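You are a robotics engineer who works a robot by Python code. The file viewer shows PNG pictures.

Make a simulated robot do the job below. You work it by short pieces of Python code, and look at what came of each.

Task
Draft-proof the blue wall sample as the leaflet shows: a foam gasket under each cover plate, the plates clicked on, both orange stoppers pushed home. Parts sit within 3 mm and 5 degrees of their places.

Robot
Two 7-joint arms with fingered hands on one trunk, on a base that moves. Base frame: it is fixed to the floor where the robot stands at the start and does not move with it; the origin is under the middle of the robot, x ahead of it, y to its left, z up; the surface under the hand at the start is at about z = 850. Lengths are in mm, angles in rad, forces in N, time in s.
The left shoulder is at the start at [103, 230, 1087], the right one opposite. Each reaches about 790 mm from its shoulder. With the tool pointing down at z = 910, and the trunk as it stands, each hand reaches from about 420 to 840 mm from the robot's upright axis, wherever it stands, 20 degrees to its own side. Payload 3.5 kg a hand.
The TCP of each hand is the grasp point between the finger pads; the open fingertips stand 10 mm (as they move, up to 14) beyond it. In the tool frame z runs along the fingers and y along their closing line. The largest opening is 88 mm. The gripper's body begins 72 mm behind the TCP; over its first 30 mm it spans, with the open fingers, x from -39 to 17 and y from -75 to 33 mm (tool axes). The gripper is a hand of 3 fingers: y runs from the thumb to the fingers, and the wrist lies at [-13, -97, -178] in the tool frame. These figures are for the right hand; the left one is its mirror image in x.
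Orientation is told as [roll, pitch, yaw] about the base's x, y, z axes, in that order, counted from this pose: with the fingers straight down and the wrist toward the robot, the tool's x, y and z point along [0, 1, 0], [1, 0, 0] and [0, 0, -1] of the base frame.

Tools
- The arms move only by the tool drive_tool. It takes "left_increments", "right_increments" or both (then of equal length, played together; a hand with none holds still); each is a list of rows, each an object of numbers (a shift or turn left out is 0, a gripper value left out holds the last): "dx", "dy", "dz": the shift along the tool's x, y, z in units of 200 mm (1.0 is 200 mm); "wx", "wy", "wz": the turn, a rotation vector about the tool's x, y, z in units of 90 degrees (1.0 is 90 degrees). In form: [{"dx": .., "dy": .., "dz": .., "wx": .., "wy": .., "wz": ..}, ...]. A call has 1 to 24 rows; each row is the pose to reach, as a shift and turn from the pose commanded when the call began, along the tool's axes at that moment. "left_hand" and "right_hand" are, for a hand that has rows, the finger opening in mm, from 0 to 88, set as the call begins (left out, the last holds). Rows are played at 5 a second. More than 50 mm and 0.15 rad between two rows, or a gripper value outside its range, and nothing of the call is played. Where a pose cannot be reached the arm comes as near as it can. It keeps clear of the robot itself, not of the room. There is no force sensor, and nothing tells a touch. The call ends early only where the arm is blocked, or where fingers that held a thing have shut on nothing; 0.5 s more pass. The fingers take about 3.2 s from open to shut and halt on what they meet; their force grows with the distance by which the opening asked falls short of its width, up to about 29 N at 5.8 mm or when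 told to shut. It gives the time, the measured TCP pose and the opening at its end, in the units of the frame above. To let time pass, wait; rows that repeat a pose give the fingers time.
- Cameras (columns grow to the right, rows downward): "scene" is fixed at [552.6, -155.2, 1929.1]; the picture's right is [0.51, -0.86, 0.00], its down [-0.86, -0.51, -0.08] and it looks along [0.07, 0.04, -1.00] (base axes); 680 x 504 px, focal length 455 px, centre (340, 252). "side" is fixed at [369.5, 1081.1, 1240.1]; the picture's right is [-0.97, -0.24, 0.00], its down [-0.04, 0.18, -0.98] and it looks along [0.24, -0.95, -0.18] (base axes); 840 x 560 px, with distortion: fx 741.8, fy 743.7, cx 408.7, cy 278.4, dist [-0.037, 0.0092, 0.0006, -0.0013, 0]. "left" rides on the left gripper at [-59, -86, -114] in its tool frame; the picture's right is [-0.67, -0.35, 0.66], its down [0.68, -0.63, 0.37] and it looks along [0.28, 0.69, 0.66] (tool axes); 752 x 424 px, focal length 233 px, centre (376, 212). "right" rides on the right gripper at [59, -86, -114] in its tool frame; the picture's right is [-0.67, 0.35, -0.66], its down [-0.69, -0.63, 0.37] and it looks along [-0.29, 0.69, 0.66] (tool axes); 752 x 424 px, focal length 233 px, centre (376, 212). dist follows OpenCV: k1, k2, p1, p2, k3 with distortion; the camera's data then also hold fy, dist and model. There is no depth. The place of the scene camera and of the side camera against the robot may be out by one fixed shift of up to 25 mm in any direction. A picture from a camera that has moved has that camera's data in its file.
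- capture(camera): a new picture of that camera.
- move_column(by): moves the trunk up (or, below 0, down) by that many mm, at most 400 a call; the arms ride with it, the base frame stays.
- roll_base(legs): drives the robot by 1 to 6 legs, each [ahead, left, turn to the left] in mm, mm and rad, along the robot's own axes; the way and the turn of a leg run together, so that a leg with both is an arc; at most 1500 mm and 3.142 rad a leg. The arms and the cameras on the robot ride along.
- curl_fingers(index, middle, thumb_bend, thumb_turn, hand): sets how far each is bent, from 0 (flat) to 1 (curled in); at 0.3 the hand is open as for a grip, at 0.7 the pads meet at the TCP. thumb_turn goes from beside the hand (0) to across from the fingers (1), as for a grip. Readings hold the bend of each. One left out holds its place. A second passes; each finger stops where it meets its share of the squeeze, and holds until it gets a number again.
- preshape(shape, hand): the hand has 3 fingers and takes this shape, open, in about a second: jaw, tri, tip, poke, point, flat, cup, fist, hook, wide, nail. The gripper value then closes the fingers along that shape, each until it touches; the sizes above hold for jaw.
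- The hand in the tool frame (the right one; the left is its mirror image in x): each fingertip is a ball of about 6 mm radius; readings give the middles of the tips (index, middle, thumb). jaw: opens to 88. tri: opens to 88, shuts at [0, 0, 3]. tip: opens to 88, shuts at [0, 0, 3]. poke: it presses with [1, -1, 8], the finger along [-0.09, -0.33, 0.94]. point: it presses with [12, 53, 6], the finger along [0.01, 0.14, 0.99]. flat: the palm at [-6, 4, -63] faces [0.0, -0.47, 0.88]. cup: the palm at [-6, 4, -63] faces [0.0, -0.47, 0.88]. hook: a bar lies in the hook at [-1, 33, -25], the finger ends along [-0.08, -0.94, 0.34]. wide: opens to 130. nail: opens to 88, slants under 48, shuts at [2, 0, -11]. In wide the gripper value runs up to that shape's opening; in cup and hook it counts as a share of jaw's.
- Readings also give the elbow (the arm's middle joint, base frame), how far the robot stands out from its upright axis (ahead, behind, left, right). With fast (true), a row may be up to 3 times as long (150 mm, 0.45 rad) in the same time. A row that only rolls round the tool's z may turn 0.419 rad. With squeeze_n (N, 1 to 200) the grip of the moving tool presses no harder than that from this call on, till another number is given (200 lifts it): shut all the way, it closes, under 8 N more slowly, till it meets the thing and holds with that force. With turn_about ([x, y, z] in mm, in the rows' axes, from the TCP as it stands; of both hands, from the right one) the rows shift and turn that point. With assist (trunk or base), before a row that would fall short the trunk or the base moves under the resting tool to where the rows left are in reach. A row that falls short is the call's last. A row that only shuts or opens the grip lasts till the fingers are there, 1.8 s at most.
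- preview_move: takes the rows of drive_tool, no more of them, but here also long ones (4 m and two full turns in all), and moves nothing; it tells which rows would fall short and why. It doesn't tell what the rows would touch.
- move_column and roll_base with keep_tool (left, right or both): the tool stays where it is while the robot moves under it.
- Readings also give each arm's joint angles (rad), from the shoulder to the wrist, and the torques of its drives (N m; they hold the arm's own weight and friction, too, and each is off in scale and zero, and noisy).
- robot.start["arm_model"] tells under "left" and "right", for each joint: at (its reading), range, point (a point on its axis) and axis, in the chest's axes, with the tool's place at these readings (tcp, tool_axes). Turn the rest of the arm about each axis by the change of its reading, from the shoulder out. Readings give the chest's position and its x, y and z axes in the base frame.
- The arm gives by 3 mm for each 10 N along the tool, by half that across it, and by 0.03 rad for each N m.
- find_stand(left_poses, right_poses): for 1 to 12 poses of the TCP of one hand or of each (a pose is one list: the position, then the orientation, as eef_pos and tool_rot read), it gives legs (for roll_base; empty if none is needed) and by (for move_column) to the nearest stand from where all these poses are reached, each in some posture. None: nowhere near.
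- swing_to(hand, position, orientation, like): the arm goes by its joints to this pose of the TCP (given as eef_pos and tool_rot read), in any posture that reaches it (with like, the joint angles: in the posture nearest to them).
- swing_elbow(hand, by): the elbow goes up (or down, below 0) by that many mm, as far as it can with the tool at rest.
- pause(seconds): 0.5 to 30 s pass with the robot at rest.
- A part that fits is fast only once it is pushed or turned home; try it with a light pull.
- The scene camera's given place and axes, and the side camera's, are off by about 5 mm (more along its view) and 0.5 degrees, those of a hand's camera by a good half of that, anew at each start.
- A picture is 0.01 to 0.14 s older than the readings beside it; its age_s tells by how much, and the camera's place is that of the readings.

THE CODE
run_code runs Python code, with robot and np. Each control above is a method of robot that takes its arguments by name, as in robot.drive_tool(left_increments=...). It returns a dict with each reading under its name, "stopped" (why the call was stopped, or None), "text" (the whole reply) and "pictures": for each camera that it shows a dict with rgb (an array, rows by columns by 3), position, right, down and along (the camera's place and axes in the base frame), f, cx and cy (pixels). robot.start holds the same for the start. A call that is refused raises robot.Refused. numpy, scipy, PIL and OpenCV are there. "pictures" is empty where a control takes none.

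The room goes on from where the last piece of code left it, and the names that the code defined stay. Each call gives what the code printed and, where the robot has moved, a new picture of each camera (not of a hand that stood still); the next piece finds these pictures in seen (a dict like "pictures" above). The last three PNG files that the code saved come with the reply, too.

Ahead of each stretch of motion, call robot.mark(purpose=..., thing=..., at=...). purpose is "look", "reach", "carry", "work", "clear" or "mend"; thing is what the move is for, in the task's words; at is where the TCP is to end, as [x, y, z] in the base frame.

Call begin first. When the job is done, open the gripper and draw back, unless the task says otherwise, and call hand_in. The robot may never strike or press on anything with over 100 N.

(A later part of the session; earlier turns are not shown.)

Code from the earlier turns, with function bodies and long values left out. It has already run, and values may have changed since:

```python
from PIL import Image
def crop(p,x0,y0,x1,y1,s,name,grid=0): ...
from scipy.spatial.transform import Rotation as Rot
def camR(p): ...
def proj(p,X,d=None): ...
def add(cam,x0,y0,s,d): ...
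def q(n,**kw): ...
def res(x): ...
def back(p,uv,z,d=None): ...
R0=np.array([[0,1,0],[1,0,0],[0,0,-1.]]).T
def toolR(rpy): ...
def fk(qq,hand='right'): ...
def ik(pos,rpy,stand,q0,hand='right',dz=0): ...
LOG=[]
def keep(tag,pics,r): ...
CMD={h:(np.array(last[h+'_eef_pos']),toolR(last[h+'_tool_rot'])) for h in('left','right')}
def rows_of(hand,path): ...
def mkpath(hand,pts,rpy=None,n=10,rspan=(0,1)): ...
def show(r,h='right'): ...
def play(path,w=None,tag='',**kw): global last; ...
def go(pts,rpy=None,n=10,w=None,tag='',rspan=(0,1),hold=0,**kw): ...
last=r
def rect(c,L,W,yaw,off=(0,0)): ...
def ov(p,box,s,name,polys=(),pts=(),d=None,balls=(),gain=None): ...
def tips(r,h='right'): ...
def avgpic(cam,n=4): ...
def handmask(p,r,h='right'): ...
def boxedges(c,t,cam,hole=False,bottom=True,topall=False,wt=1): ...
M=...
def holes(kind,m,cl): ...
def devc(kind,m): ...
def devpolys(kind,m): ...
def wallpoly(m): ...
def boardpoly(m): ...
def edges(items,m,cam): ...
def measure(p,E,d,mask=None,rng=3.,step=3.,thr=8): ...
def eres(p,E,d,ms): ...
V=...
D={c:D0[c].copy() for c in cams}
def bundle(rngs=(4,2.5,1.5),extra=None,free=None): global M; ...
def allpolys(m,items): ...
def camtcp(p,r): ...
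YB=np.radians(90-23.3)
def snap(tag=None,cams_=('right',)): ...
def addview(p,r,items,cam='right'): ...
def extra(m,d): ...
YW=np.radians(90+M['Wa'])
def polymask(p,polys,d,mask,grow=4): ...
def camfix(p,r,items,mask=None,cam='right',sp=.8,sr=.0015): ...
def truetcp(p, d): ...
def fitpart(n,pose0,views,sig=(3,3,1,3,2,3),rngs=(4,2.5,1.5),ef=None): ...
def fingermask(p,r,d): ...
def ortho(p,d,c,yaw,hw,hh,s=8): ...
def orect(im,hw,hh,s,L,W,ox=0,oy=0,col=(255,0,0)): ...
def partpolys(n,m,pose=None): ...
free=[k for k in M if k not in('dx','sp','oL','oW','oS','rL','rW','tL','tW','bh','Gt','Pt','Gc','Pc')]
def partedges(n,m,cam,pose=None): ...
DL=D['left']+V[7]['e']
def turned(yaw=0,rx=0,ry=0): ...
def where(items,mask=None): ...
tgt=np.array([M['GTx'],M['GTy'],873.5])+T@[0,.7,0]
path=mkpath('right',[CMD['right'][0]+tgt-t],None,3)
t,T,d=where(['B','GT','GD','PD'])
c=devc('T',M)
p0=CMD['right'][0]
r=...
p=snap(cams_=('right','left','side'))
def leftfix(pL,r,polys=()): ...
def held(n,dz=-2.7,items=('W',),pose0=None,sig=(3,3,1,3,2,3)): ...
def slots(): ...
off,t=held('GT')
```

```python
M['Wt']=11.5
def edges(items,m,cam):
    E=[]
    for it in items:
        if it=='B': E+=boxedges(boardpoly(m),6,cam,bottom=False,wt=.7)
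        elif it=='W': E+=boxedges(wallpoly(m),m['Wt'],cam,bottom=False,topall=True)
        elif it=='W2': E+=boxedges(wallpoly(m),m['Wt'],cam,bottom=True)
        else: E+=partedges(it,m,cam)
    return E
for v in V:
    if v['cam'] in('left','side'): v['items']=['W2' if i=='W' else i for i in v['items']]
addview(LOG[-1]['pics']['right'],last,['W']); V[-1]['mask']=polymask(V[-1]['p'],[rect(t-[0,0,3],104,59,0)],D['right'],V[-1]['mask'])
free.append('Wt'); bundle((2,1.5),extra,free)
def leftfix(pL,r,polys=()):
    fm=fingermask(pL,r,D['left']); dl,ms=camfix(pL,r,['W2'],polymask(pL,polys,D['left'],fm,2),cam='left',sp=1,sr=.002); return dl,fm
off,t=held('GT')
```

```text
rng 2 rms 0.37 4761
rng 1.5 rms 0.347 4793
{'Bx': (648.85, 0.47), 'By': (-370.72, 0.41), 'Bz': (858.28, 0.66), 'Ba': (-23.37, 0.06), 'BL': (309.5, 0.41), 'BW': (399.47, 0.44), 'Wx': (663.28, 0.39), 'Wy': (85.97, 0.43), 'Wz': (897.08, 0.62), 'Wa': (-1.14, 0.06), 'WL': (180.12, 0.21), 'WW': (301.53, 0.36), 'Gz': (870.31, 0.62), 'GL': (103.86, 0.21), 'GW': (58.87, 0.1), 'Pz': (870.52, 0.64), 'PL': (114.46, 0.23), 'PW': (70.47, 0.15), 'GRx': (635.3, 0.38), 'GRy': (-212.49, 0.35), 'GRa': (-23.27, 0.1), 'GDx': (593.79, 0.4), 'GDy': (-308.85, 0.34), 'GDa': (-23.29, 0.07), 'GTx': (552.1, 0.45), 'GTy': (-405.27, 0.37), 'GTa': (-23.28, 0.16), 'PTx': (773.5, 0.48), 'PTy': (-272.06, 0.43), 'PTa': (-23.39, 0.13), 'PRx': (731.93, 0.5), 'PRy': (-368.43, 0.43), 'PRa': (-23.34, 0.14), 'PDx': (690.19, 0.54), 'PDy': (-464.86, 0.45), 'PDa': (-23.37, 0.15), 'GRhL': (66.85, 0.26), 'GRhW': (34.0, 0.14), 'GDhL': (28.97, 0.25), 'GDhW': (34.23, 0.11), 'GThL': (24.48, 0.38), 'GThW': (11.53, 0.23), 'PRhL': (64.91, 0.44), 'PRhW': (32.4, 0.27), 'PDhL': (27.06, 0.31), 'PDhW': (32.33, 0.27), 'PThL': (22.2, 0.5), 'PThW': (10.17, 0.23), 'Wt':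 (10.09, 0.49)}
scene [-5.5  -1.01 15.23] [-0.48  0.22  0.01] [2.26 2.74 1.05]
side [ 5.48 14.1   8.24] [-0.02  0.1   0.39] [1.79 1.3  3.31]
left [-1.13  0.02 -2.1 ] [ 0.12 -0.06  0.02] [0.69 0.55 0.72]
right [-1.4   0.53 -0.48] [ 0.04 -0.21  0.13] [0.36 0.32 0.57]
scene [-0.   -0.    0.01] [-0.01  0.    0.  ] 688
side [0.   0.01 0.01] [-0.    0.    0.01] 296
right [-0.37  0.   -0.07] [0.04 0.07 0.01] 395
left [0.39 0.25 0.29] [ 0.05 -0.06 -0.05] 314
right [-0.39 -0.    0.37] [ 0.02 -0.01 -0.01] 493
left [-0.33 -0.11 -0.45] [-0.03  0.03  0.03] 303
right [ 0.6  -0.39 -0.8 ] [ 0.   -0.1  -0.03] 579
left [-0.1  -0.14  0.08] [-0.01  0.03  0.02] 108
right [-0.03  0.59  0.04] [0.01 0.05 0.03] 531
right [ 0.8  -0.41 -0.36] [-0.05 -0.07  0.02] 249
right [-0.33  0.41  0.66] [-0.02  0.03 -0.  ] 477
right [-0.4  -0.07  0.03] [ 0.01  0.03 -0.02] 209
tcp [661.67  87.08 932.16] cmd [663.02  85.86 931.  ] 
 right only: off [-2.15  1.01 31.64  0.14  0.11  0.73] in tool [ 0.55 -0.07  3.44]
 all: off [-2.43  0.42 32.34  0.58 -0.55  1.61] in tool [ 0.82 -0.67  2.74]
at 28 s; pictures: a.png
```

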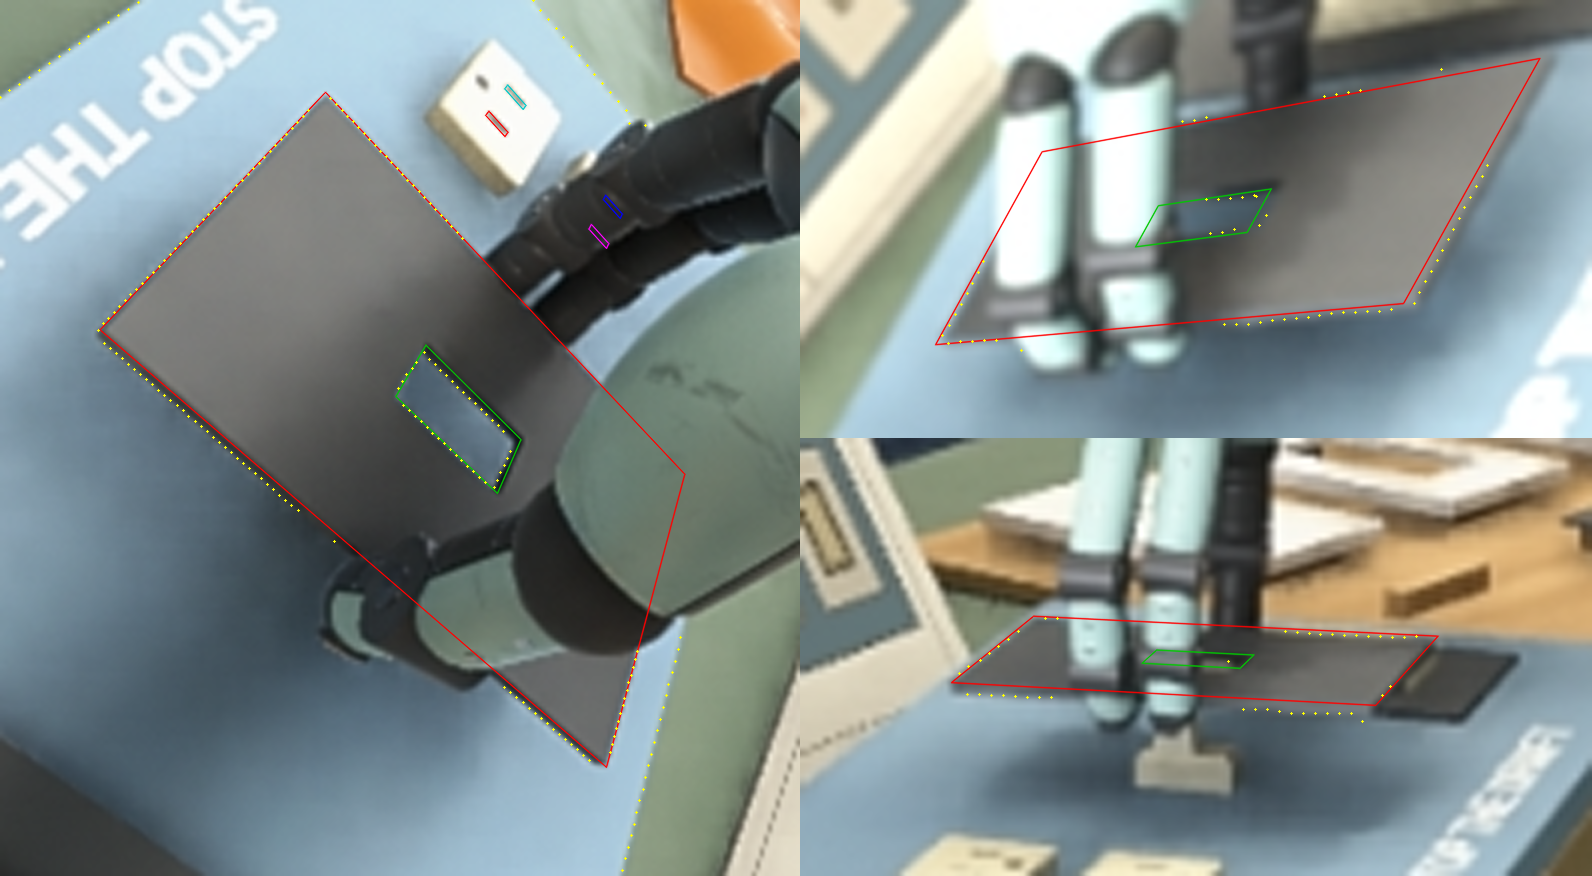

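```python
M['WW']=300.1; M['WL']=180; free=[k for k in free if k not in('WW','WL')]
for v in V:
    if v['cam']=='side': v['items']=['W' if i=='W2' else i for i in v['items']]
import io,contextlib
with contextlib.redirect_stdout(io.StringIO()): bundle((2,1.5),extra,free)
print({k:round(M[k],2) for k in('Wx','Wy','Wz','Wa','Wt','Gz','Pz')})
off,t=held('GT')
p0=CMD['right'][0]; dxy=np.array([2.2,-.85,0])
r=go([p0+dxy+[0,0,-5],p0+dxy+[0,0,-17]],turned(-.3),n=4,rspan=(0,.4),tag='midGT')
p=snap(cams_=('right','left','side')); off,t=held('GT',dz=-3.2)
```

```text
{'Wx': np.float64(663.12), 'Wy': np.float64(85.34), 'Wz': np.float64(897.26), 'Wa': np.float64(-1.13), 'Wt': np.float64(9.66), 'Gz': np.float64(870.49), 'Pz': np.float64(870.74)}
tcp [661.65  86.34 932.1 ] cmd [663.02  85.86 931.  ] 
 right only: off [-2.2   0.92 31.59  0.14 -0.01  0.73] in tool [ 0.72 -0.06  3.26]
 all: off [-2.28  0.71 31.84  0.45 -0.35  1.26] in tool [ 0.8  -0.27  3.  ]
t 28.7 stop None pos [664.8, 83.9, 914.1] cmd [665.22  85.01 914.  ] rot [0.001, 0.007, 1.565] w 55.5 tips [[4.5, 32.4, 4.0], [-9.8, 32.9, 4.1], [-0.6, -34.9, 2.6]]
   q [2.0, 0.942, -1.695, 1.637, 2.482, -0.866, -0.424] tau [17.58, 2.35, 8.02, -1.36, 0.24, 0.16, -0.02] elbow [530.0, -252.3, 1164.2] chest [174.1, 71.1, 1066.0]
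camTCP [664.48  84.36 915.64]
tcp [664.59  84.22 915.53] cmd [665.22  85.01 914.  ] 
 right only: off [ 0.51 -0.95 15.18 -0.5  -2.16  1.7 ] in tool [0.96 0.19 3.09]
 all: off [ 0.15 -1.87 16.03 -0.78 -2.59  2.08] in tool [ 1.32 -0.73  2.24]
at 29 s; pictures: scene, right, side, a.png
```

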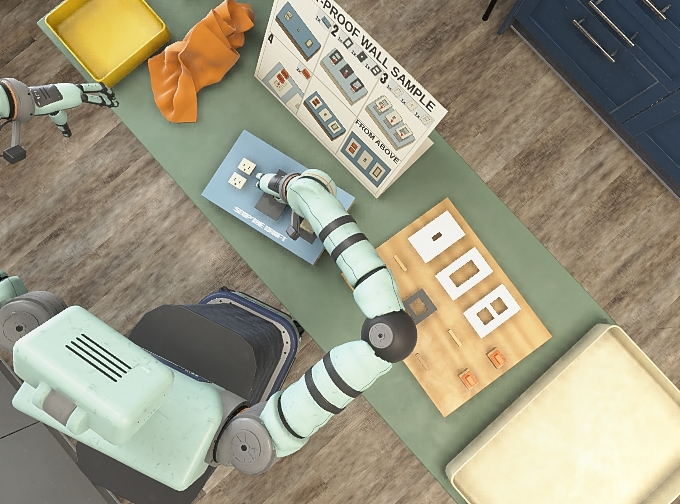

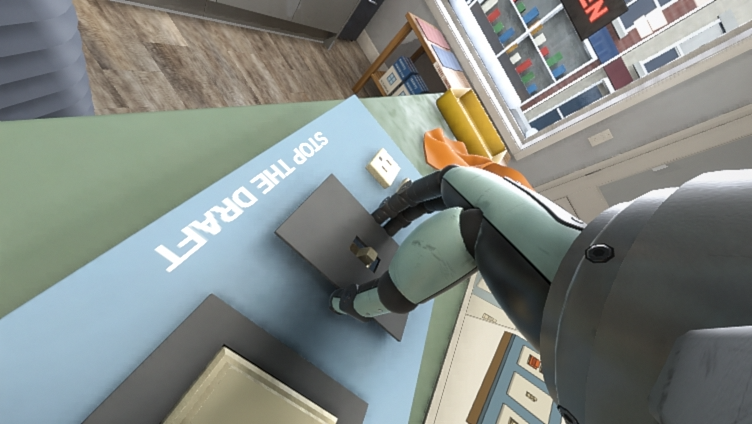

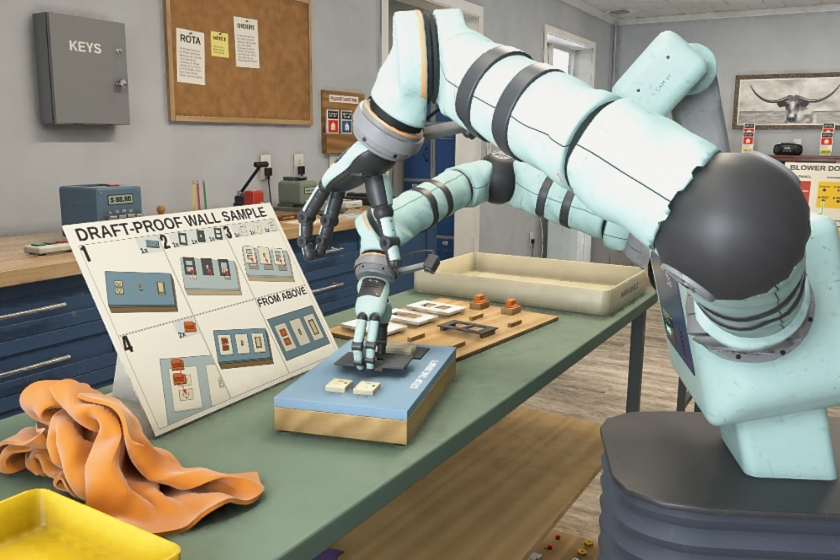

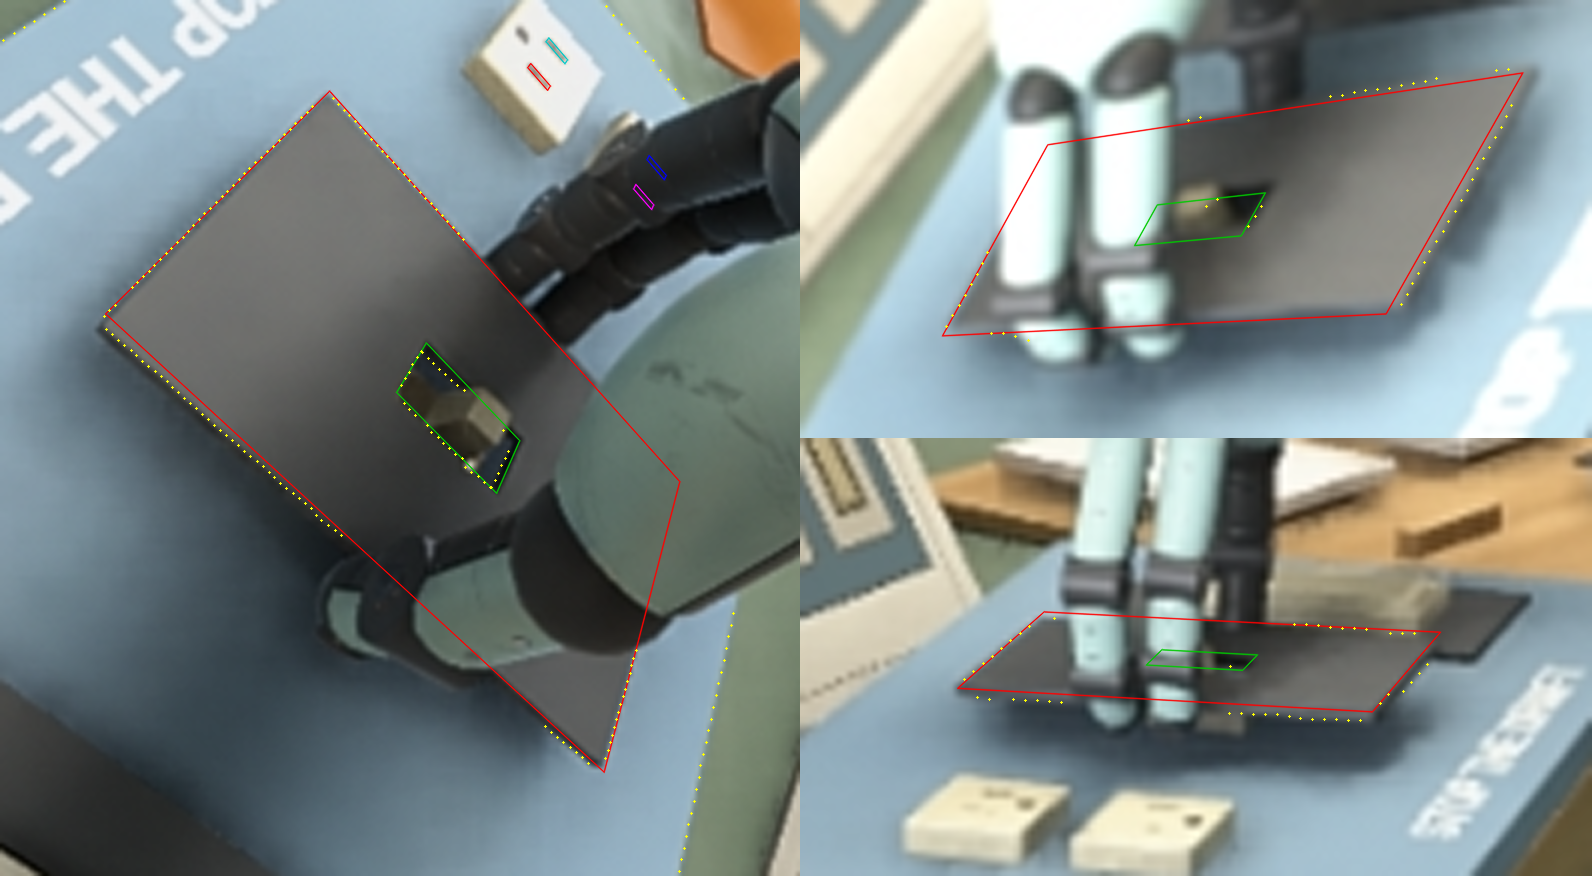

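```python
p0=CMD['right'][0]; dxy=np.array([-.6,1.1,0]); Rc=CMD['right'][1]
r=play([(p0+dxy+[0,0,-1.5],Rc),(p0+dxy+[0,0,-4],Rc),(p0+dxy+[0,0,-6.8],Rc)],tag='downGT')
p=snap(); t,T,d=where(['W'],polymask(p,[rect(t-[0,0,9],104,59,0)],D['right'],handmask(p,last)))
ov(p,(250,150,450,370),4,'a.png')
if np.abs(t[:2]-[663.85,85.5]).max()<1:
    robot.mark(purpose='clear',thing='foam gasket for the toggle switch',at=[664,85,940])
    r=play([(CMD['right'][0]+[0,0,.7],Rc)]*2,w=71,tag='relGT'); p=snap(); ov(p,(250,150,450,370),4,'b.png')
```

```text
t 29.6 stop None pos [664.0, 85.2, 908.3] cmd [664.62  86.11 907.2 ] rot [0.001, 0.007, 1.565] w 55.5 tips [[4.5, 32.4, 4.0], [-9.8, 32.9, 4.1], [-0.6, -34.9, 2.6]]
   q [1.991, 0.935, -1.698, 1.637, 2.47, -0.853, -0.426] tau [17.13, 2.78, 7.95, -1.14, 0.16, 0.14, -0.02] elbow [528.5, -249.5, 1159.9] chest [174.1, 71.1, 1066.0]
camTCP [664.78  85.66 910.54]
true tcp [664.11  85.48 909.65] cmd [664.62  86.11 907.2 ] rpy [ 0.07  0.35 89.69]
t 31.0 stop None pos [664.0, 85.1, 908.2] cmd [664.62  86.11 907.9 ] rot [0.001, 0.007, 1.565] w 71.3 tips [[4.9, 41.5, 4.0], [-10.1, 40.8, 2.8], [0.2, -42.4, 3.1]]
   q [1.991, 0.935, -1.698, 1.639, 2.47, -0.853, -0.426] tau [17.57, 2.46, 8.05, -1.32, 0.18, 0.13, -0.02] elbow [528.5, -249.5, 1159.9] chest [174.1, 71.1, 1066.0]
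camTCP [664.78  85.56 910.54]
at 31 s; pictures: scene, right, side, a.png, b.png
```

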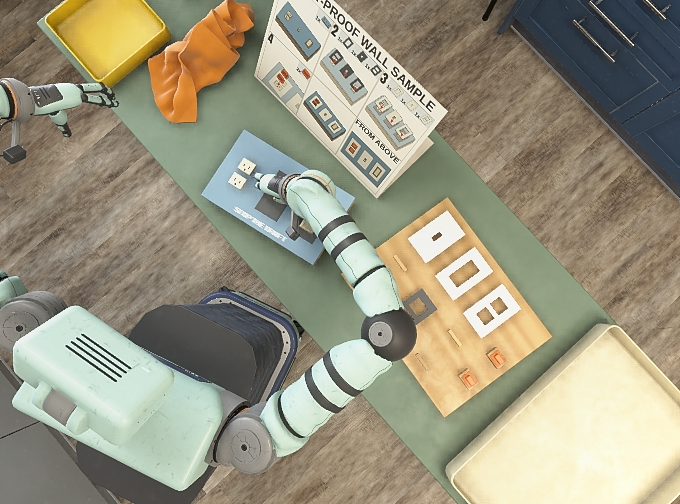

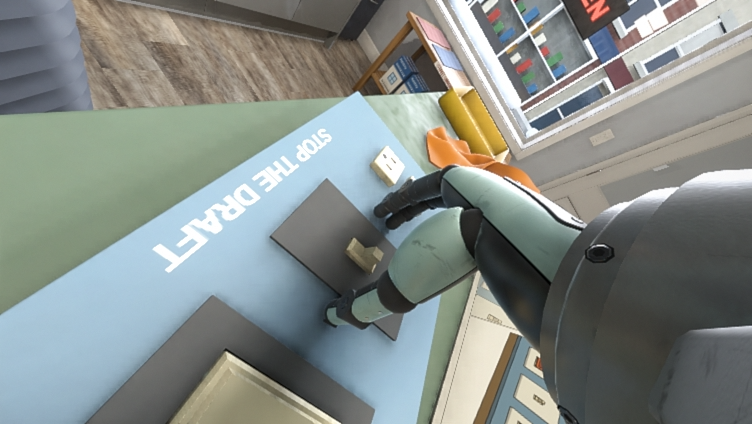

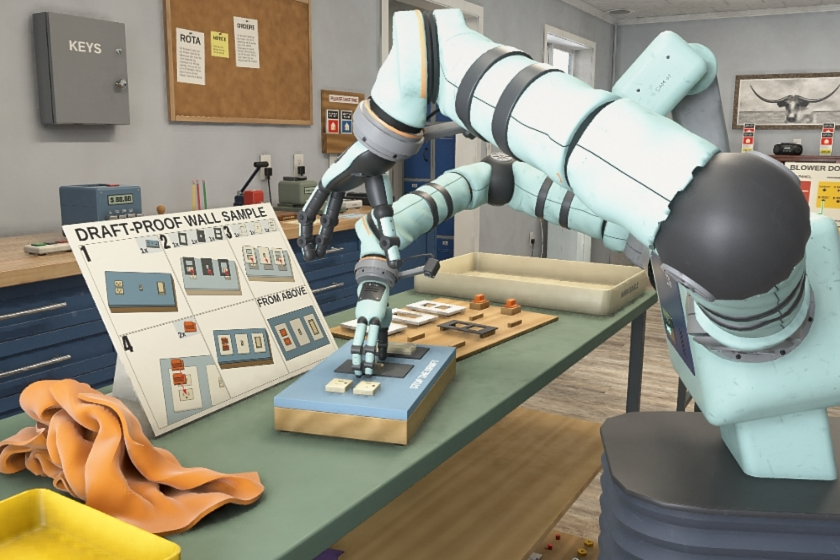

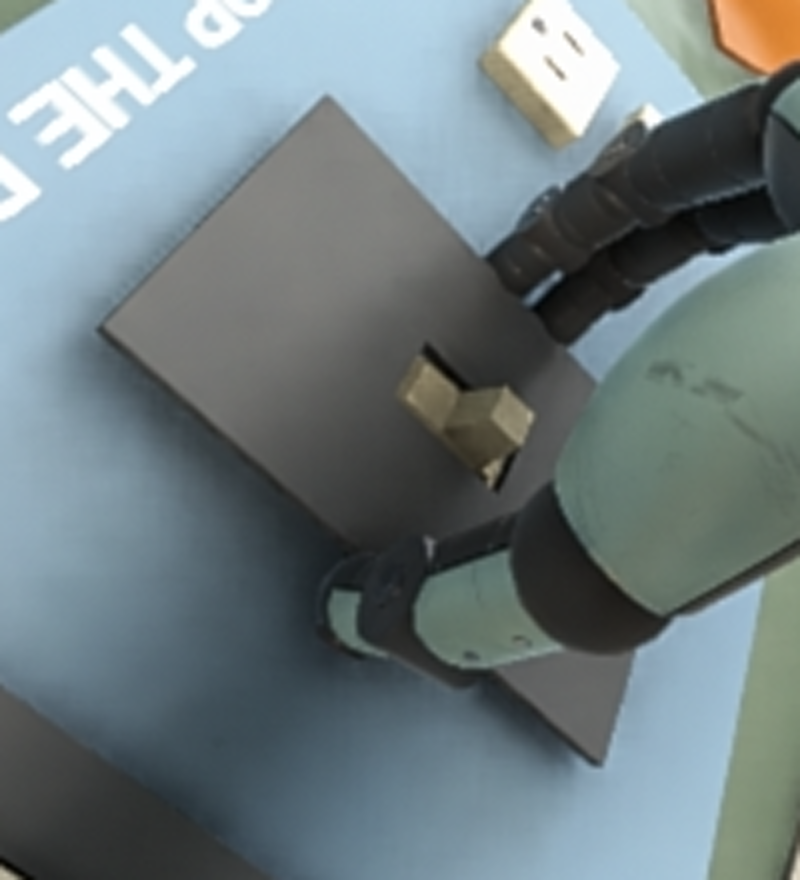

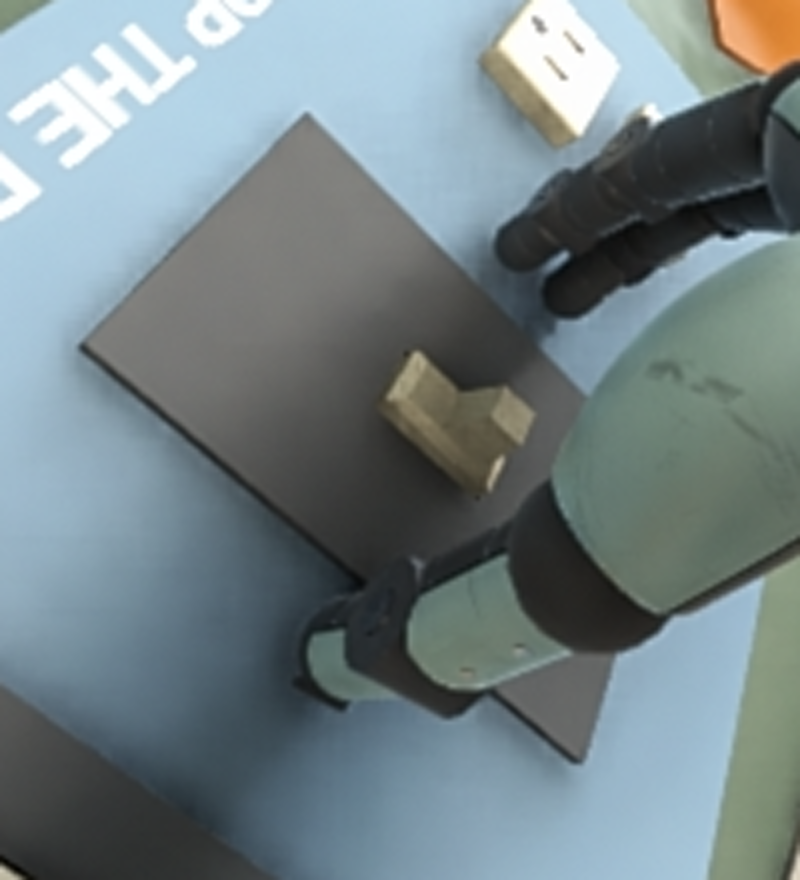

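```python
g=np.array([M['GDx'],M['GDy'],0]); p0=CMD['right'][0]
robot.mark(purpose='reach',thing='foam gasket for the outlet',at=[float(g[0]),float(g[1]),874])
r=go([p0+[0,0,34],[645,-80,955],g+[6,18,925],g+[1.2,1.4,892],g+[1.2,1.4,871.3]],[0,0,YB],n=20,rspan=(.15,.8),tag='atGD')
p=snap(cams_=('right','left','side','scene')); t,T,d=where(['B','GD','PR','PD','W'])
tgt=np.array([M['GDx'],M['GDy'],873.7])+T@[0,.5,0]; print(t-tgt)
ov(p,(220,130,500,400),4,'a.png',allpolys(M,['GD']),d=d)
```

```text
t 36.2 stop None pos [595.2, -308.4, 873.6] cmd [ 595.  -307.2  871.3] rot [0.002, 0.003, 1.166] w 71.1 tips [[4.9, 41.5, 4.0], [-8.7, 40.9, 3.4], [0.2, -42.4, 3.1]]
   q [1.707, 1.962, -1.803, 1.861, 2.717, -1.012, -0.983] tau [7.5, 1.4, 7.79, -1.23, 0.35, 0.05, 0.0] elbow [301.8, -447.6, 1157.9] chest [172.9, 69.0, 1068.0]
camTCP [ 595.16 -307.61  874.02]
true tcp [ 595.3  -308.03  874.32] cmd [ 595.  -307.2  871.3] rpy [ 0.12  0.13 66.76]
[1.3  0.11 0.62]
at 36 s; pictures: scene, right, side, a.png
```

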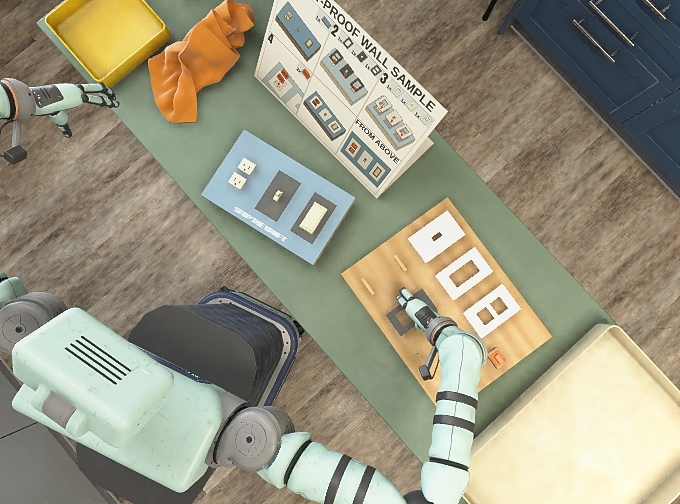

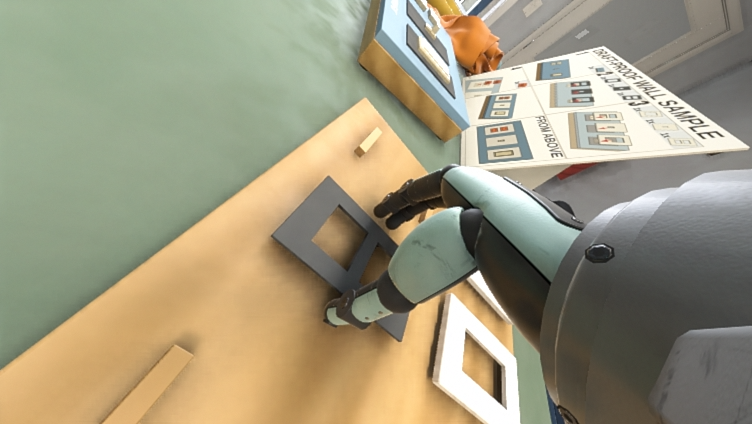

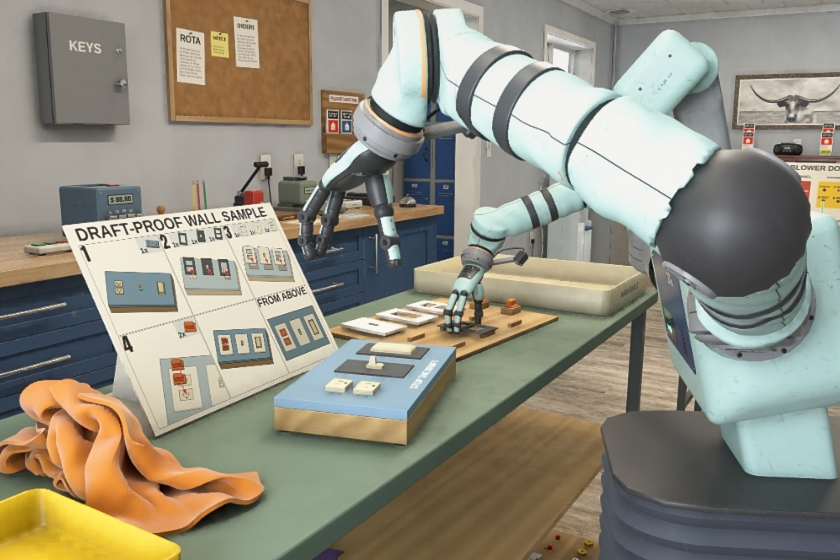

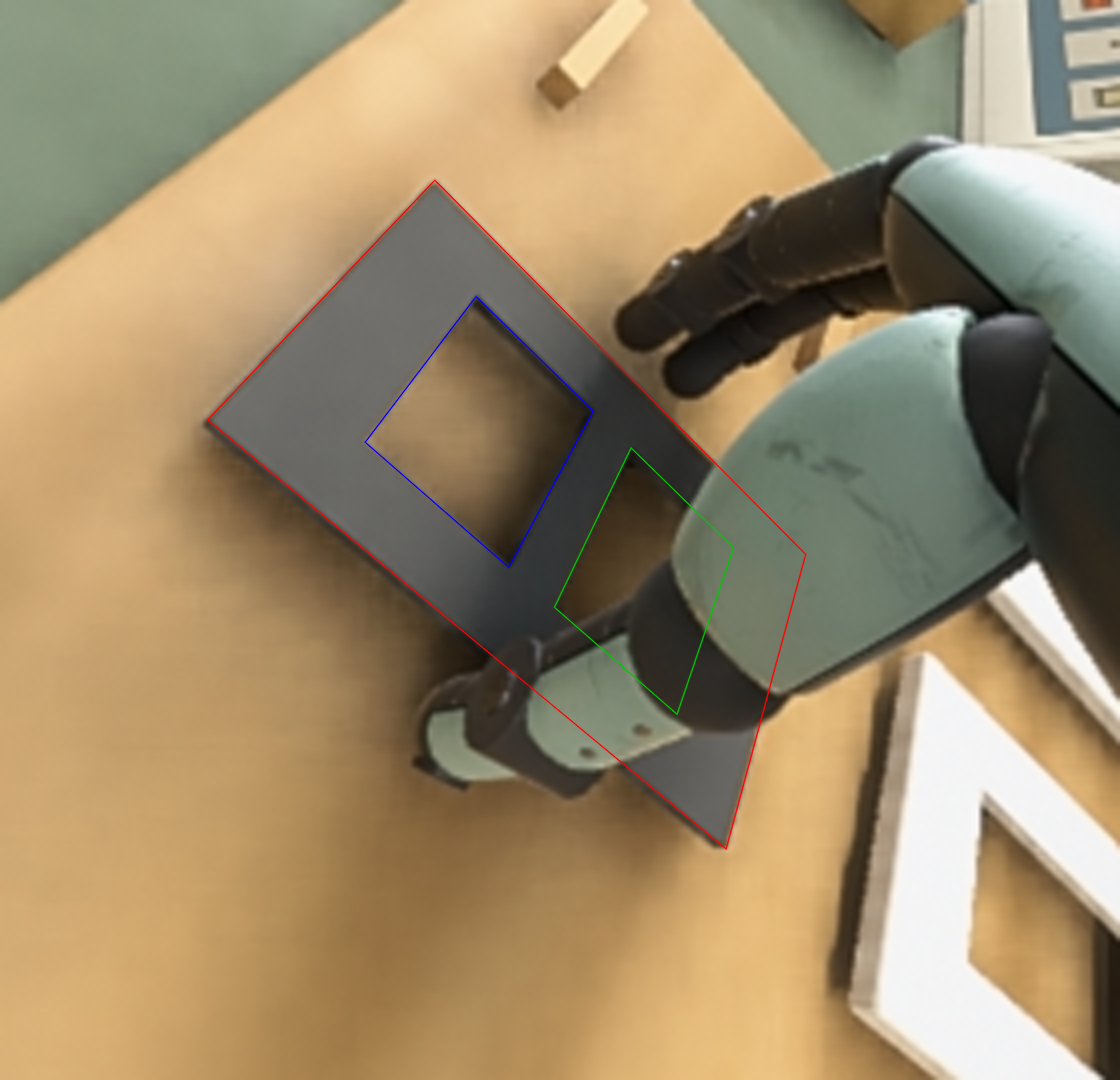

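```python
addview(p,last,['B','GD','PR','PD','W'])
r=play([CMD['right']],w=0,squeeze_n=7,tag='gripGD')
assert 52<r['right_gripper_width']<60
c=devc('D',M)
robot.mark(purpose='carry',thing='foam gasket for the outlet',at=[float(c[0]),float(c[1]),909])
p0=CMD['right'][0]
r=go([p0+[0,0,20],[620,-190,938],[c[0]-6,c[1]-70,950],[c[0]+1.8,c[1]+.6,934],[c[0]+1.8,c[1]+.6,918]],[0,0,YW+.008],n=21,rspan=(.12,.8),tag='hoverGD')
p=snap(cams_=('right','left','side')); off,t=held('GD',dz=-3.8)
```

```text
t 37.6 stop None pos [595.2, -308.4, 873.6] cmd [ 595.  -307.2  871.3] rot [0.002, 0.003, 1.166] w 55.7 tips [[5.6, 33.0, 2.5], [-9.3, 32.7, 4.7], [-0.5, -33.9, 2.7]]
   q [1.707, 1.962, -1.803, 1.861, 2.717, -1.012, -0.983] tau [6.92, 1.86, 7.54, -1.01, 0.36, 0.06, -0.01] elbow [301.8, -447.6, 1157.9] chest [172.9, 69.0, 1068.0]
t 42.8 stop None pos [666.4, 180.0, 918.6] cmd [666.79 180.93 918.  ] rot [0.003, 0.001, 1.563] w 55.5 tips [[4.3, 33.2, 3.3], [-9.2, 32.5, 3.2], [0.9, -34.0, 2.9]]
   q [1.974, 0.665, -1.578, 1.41, 2.391, -0.923, -0.258] tau [19.19, 3.26, 8.03, -1.28, 0.25, 0.16, -0.01] elbow [549.2, -172.6, 1145.0] chest [172.4, 70.4, 1068.4]
camTCP [665.13 180.53 919.74]
tcp [666.27 179.95 920.35] cmd [666.79 180.93 918.  ] 
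 right only: off [-0.57 -0.07 19.61 -0.6  -0.21  0.72] in tool [1.83 0.28 3.48]
 all: off [-0.71 -0.33 19.88 -0.58 -0.29  0.84] in tool [1.97 0.03 3.22]
at 43 s; pictures: scene, right, side, a.png
```

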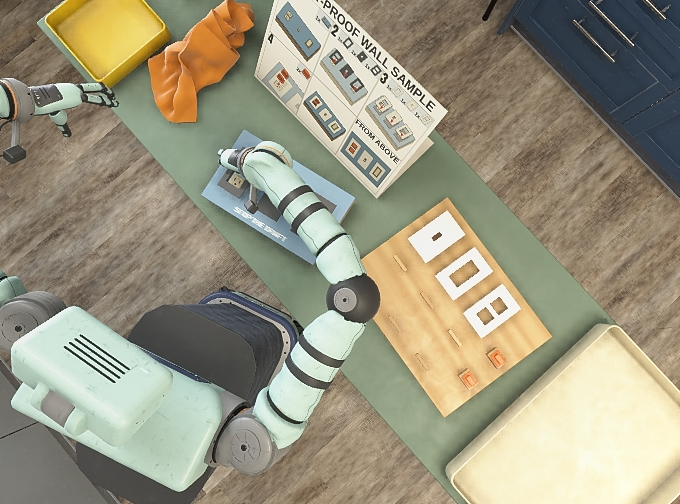

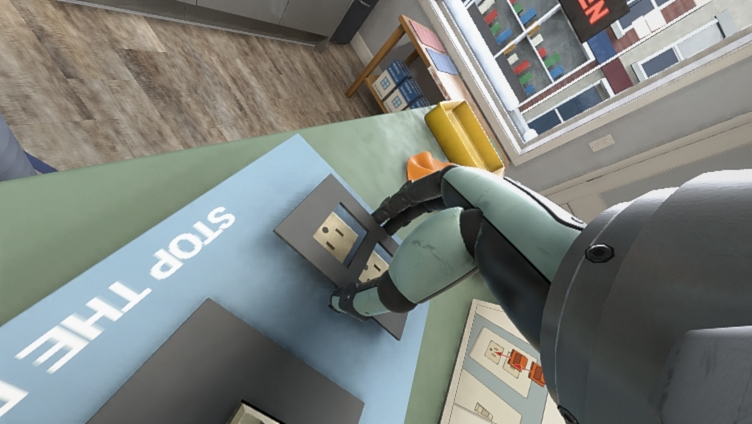

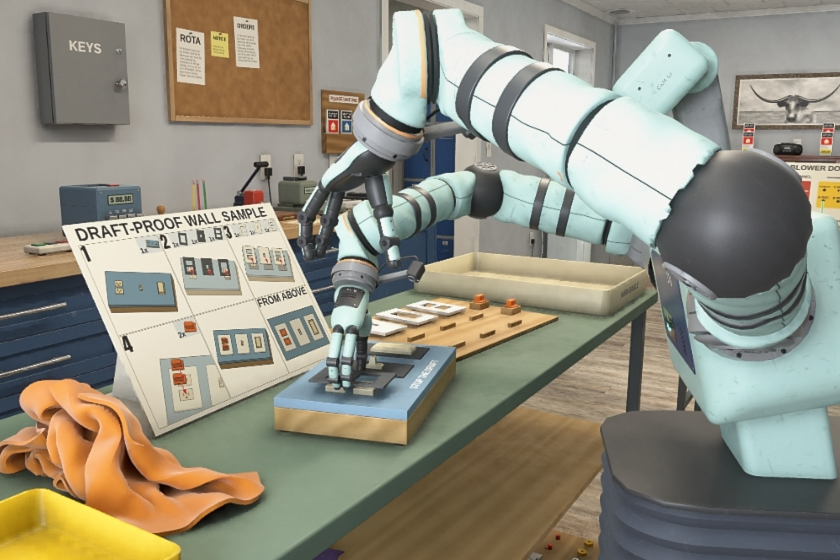

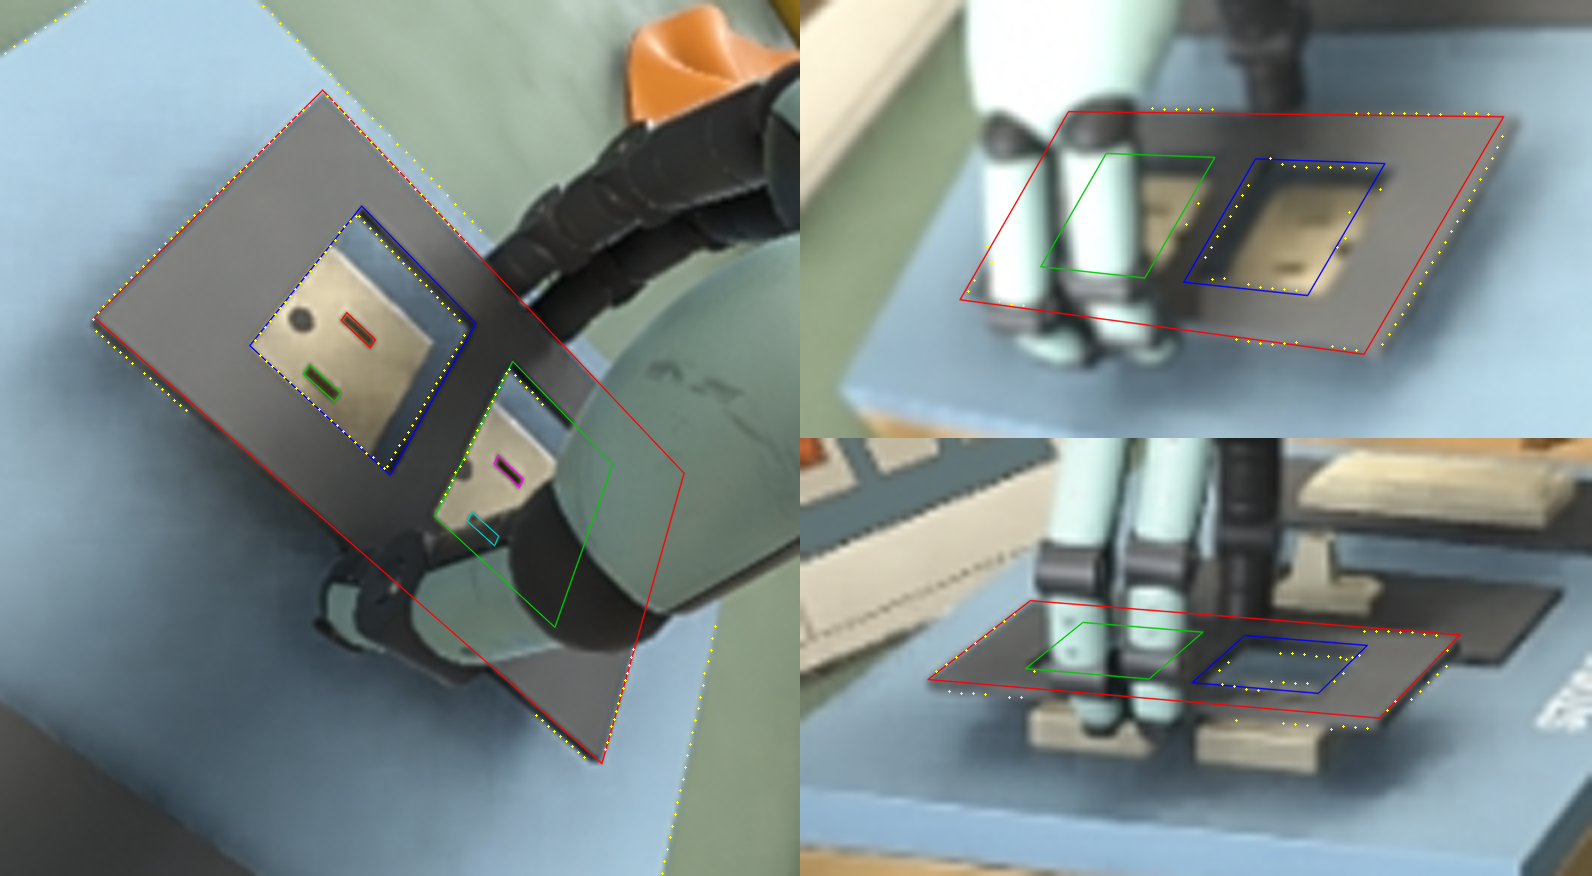

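```python
addview(p,last,['W']); V[-1]['mask']=polymask(p,[rect(t-[0,0,3],108,62,0)],D['right'],V[-1]['mask'])
p0=CMD['right'][0]; dxy=np.array([.5,.25,0]); want=t[:2]+[.6,.2]; Rc=turned(.6)
r=play([(p0+dxy+[0,0,-2.5],Rc),(p0+dxy+[0,0,-6],Rc),(p0+dxy+[0,0,-9],Rc),(p0+dxy+[0,0,-11.3],Rc)],tag='downGD')
p=snap(); t,T,d=where(['W'],polymask(p,[rect(t-[0,0,14],108,62,0)],D['right'],handmask(p,last)))
ov(p,(250,150,450,370),4,'a.png'); print(t[:2]-want)
if np.abs(t[:2]-want).max()<1:
    robot.mark(purpose='clear',thing='foam gasket for the outlet',at=[666,180,940])
    r=play([(CMD['right'][0]+[0,0,.7],Rc)]*2,w=72,tag='relGD'); p=snap(); ov(p,(250,150,450,370),4,'b.png')
```

```text
t 43.9 stop None pos [668.0, 180.1, 909.3] cmd [667.29 181.18 906.7 ] rot [0.001, 0.007, 1.571] w 55.6 tips [[4.3, 33.2, 3.3], [-9.2, 32.5, 3.2], [0.9, -34.0, 2.9]]
   q [1.969, 0.653, -1.6, 1.403, 2.391, -0.902, -0.284] tau [17.09, 3.28, 6.9, -1.0, -0.07, 0.0, -0.05] elbow [548.9, -168.7, 1144.3] chest [172.2, 70.4, 1068.5]
camTCP [667.17 179.61 908.84]
true tcp [666.56 180.34 909.35] cmd [667.29 181.18 906.7 ] rpy [-0.06  0.29 89.93]
[-0.3   0.19]
t 45.2 stop None pos [668.5, 180.2, 909.8] cmd [667.29 181.18 907.4 ] rot [0.001, 0.009, 1.571] w 73.1 tips [[4.9, 42.4, 3.2], [-9.6, 41.3, 2.8], [-0.5, -42.7, 3.6]]
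   q [1.97, 0.651, -1.6, 1.4, 2.395, -0.908, -0.284] tau [18.73, 2.96, 8.03, -1.3, 0.18, 0.16, -0.01] elbow [548.9, -168.7, 1144.3] chest [172.3, 70.5, 1068.4]
camTCP [665.67 180.58 909.97]
at 45 s; pictures: scene, right, side, a.png, b.png
```

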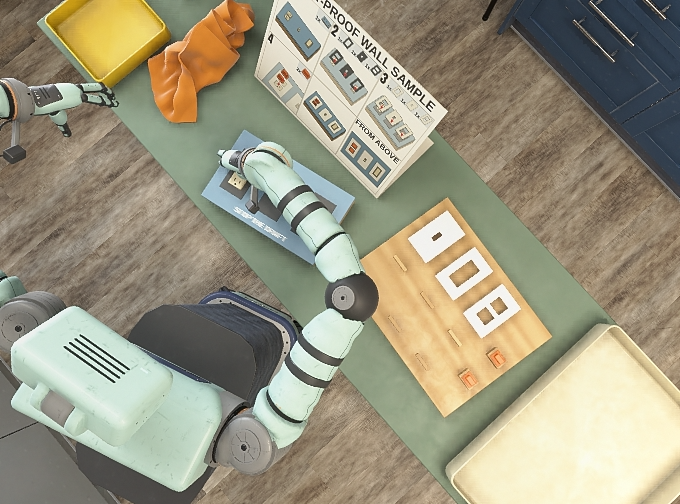

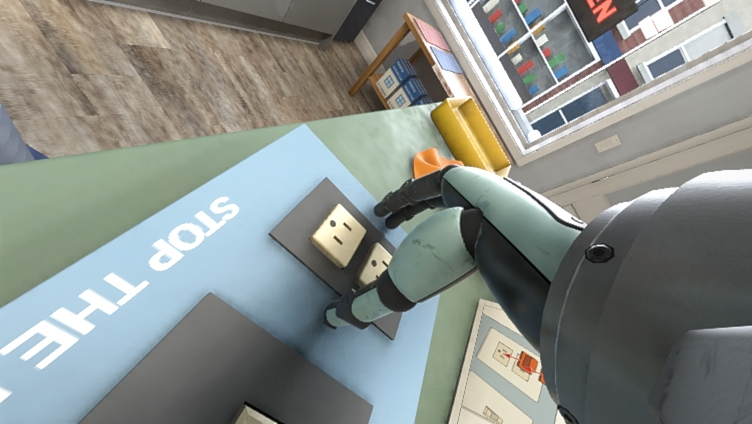

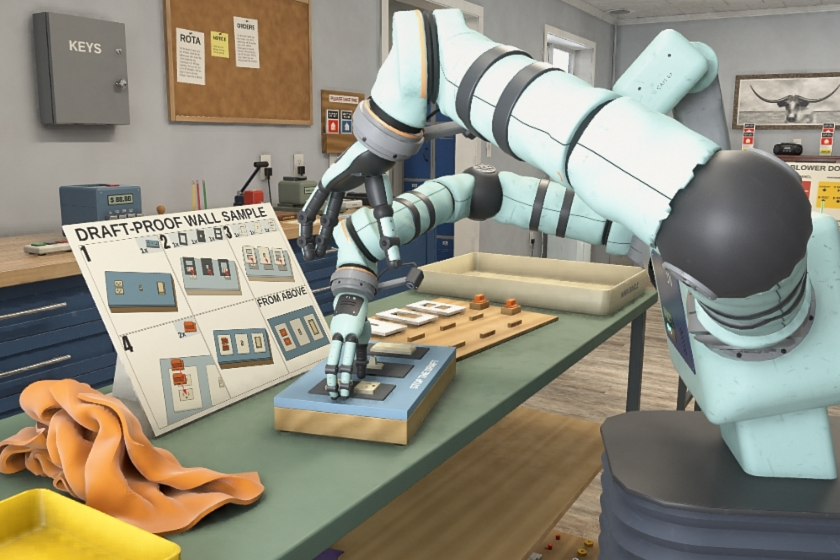

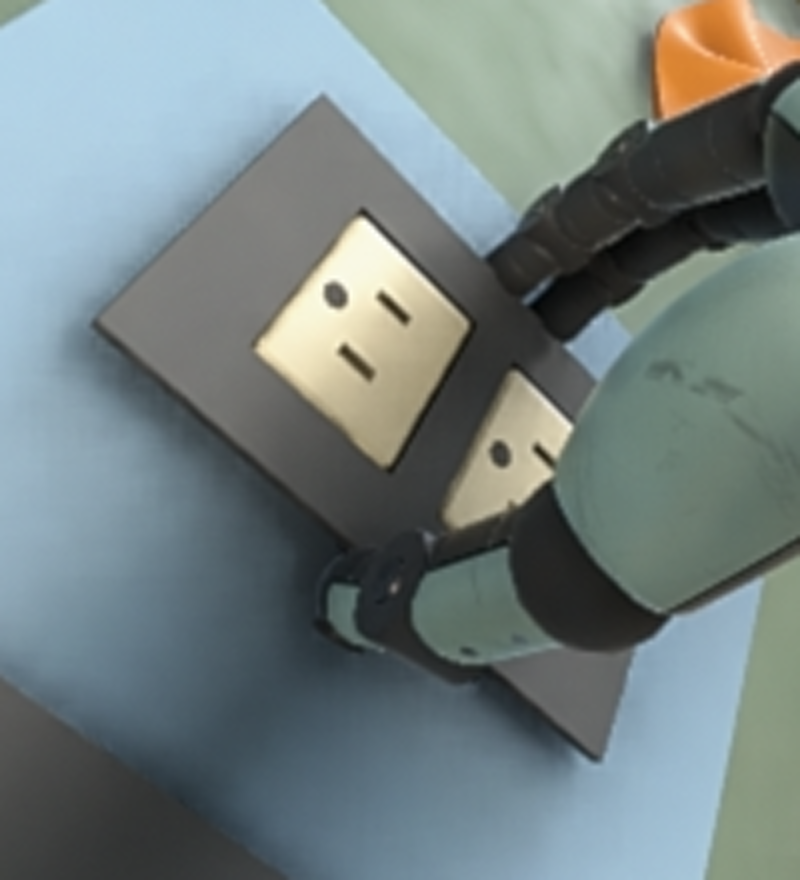

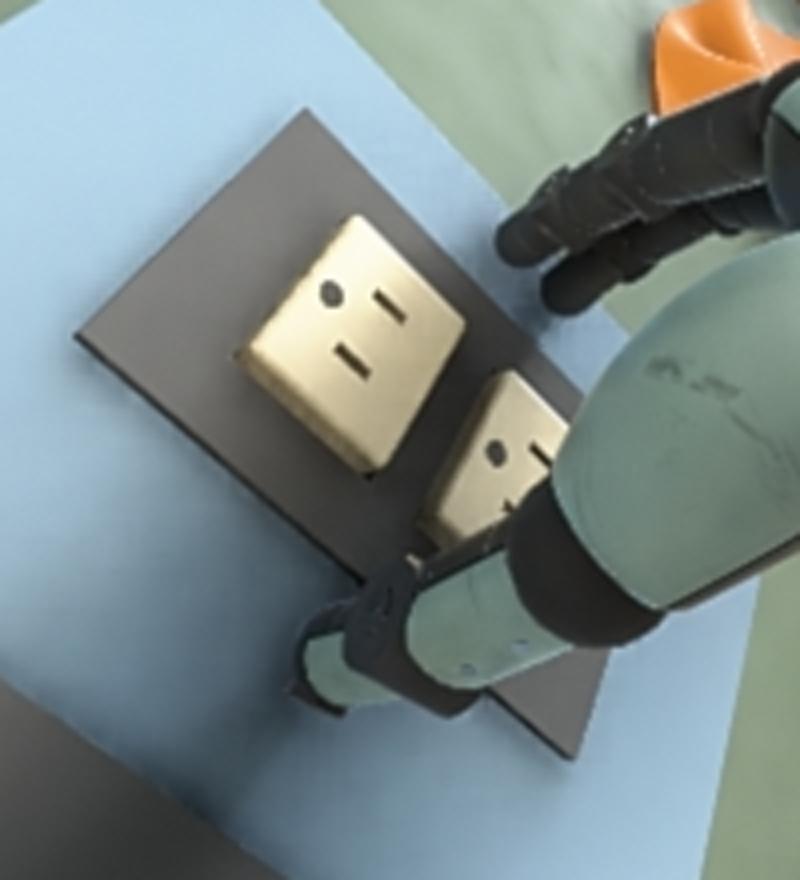

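```python
g=np.array([M['PRx'],M['PRy'],0]); p0=CMD['right'][0]
robot.mark(purpose='reach',thing='cover plate for the rocker switch',at=[float(g[0]),float(g[1]),873])
path=mkpath('right',[p0+[0,0,36],[680,-50,958],g+[-4,22,925],g+[0.6,1.4,892],g+[0.6,1.4,870.4]],[0,0,YB],22,(.2,.8))
pv=robot.preview_move(right_increments=rows_of('right',path)); print(pv['text']); assert 'every row' in pv['text']
r=play(path,w=82,tag='atPR')
p=snap(cams_=('right','left','side','scene')); t,T,d=where(['B','PR','PT','PD','W'])
tgt=np.array([M['PRx'],M['PRy'],873.2])+T@[0,.5,0]; print(t-tgt)
ov(p,(220,130,500,400),4,'a.png',allpolys(M,['PR']),d=d)
crop(LOG[-1]['pics']['side'],270,325,470,425,7,'b.png')
```

```text
every row is in reach
right fingertips at the last pose, as now bent (base frame): [[744.0, -327.0, 868.0], [757.0, -332.0, 869.0], [715.0, -407.0, 869.0]]
Traceback (most recent call last):
  File "code32", line 6, in <module>
    r=play(path,w=82,tag='atPR')
  File "code8", line 29, in play
    r=robot.drive_tool(**a); last=r
Refused: row 9 steps farther than a row can; nothing moved
at 45 s; pictures: scene, side
```

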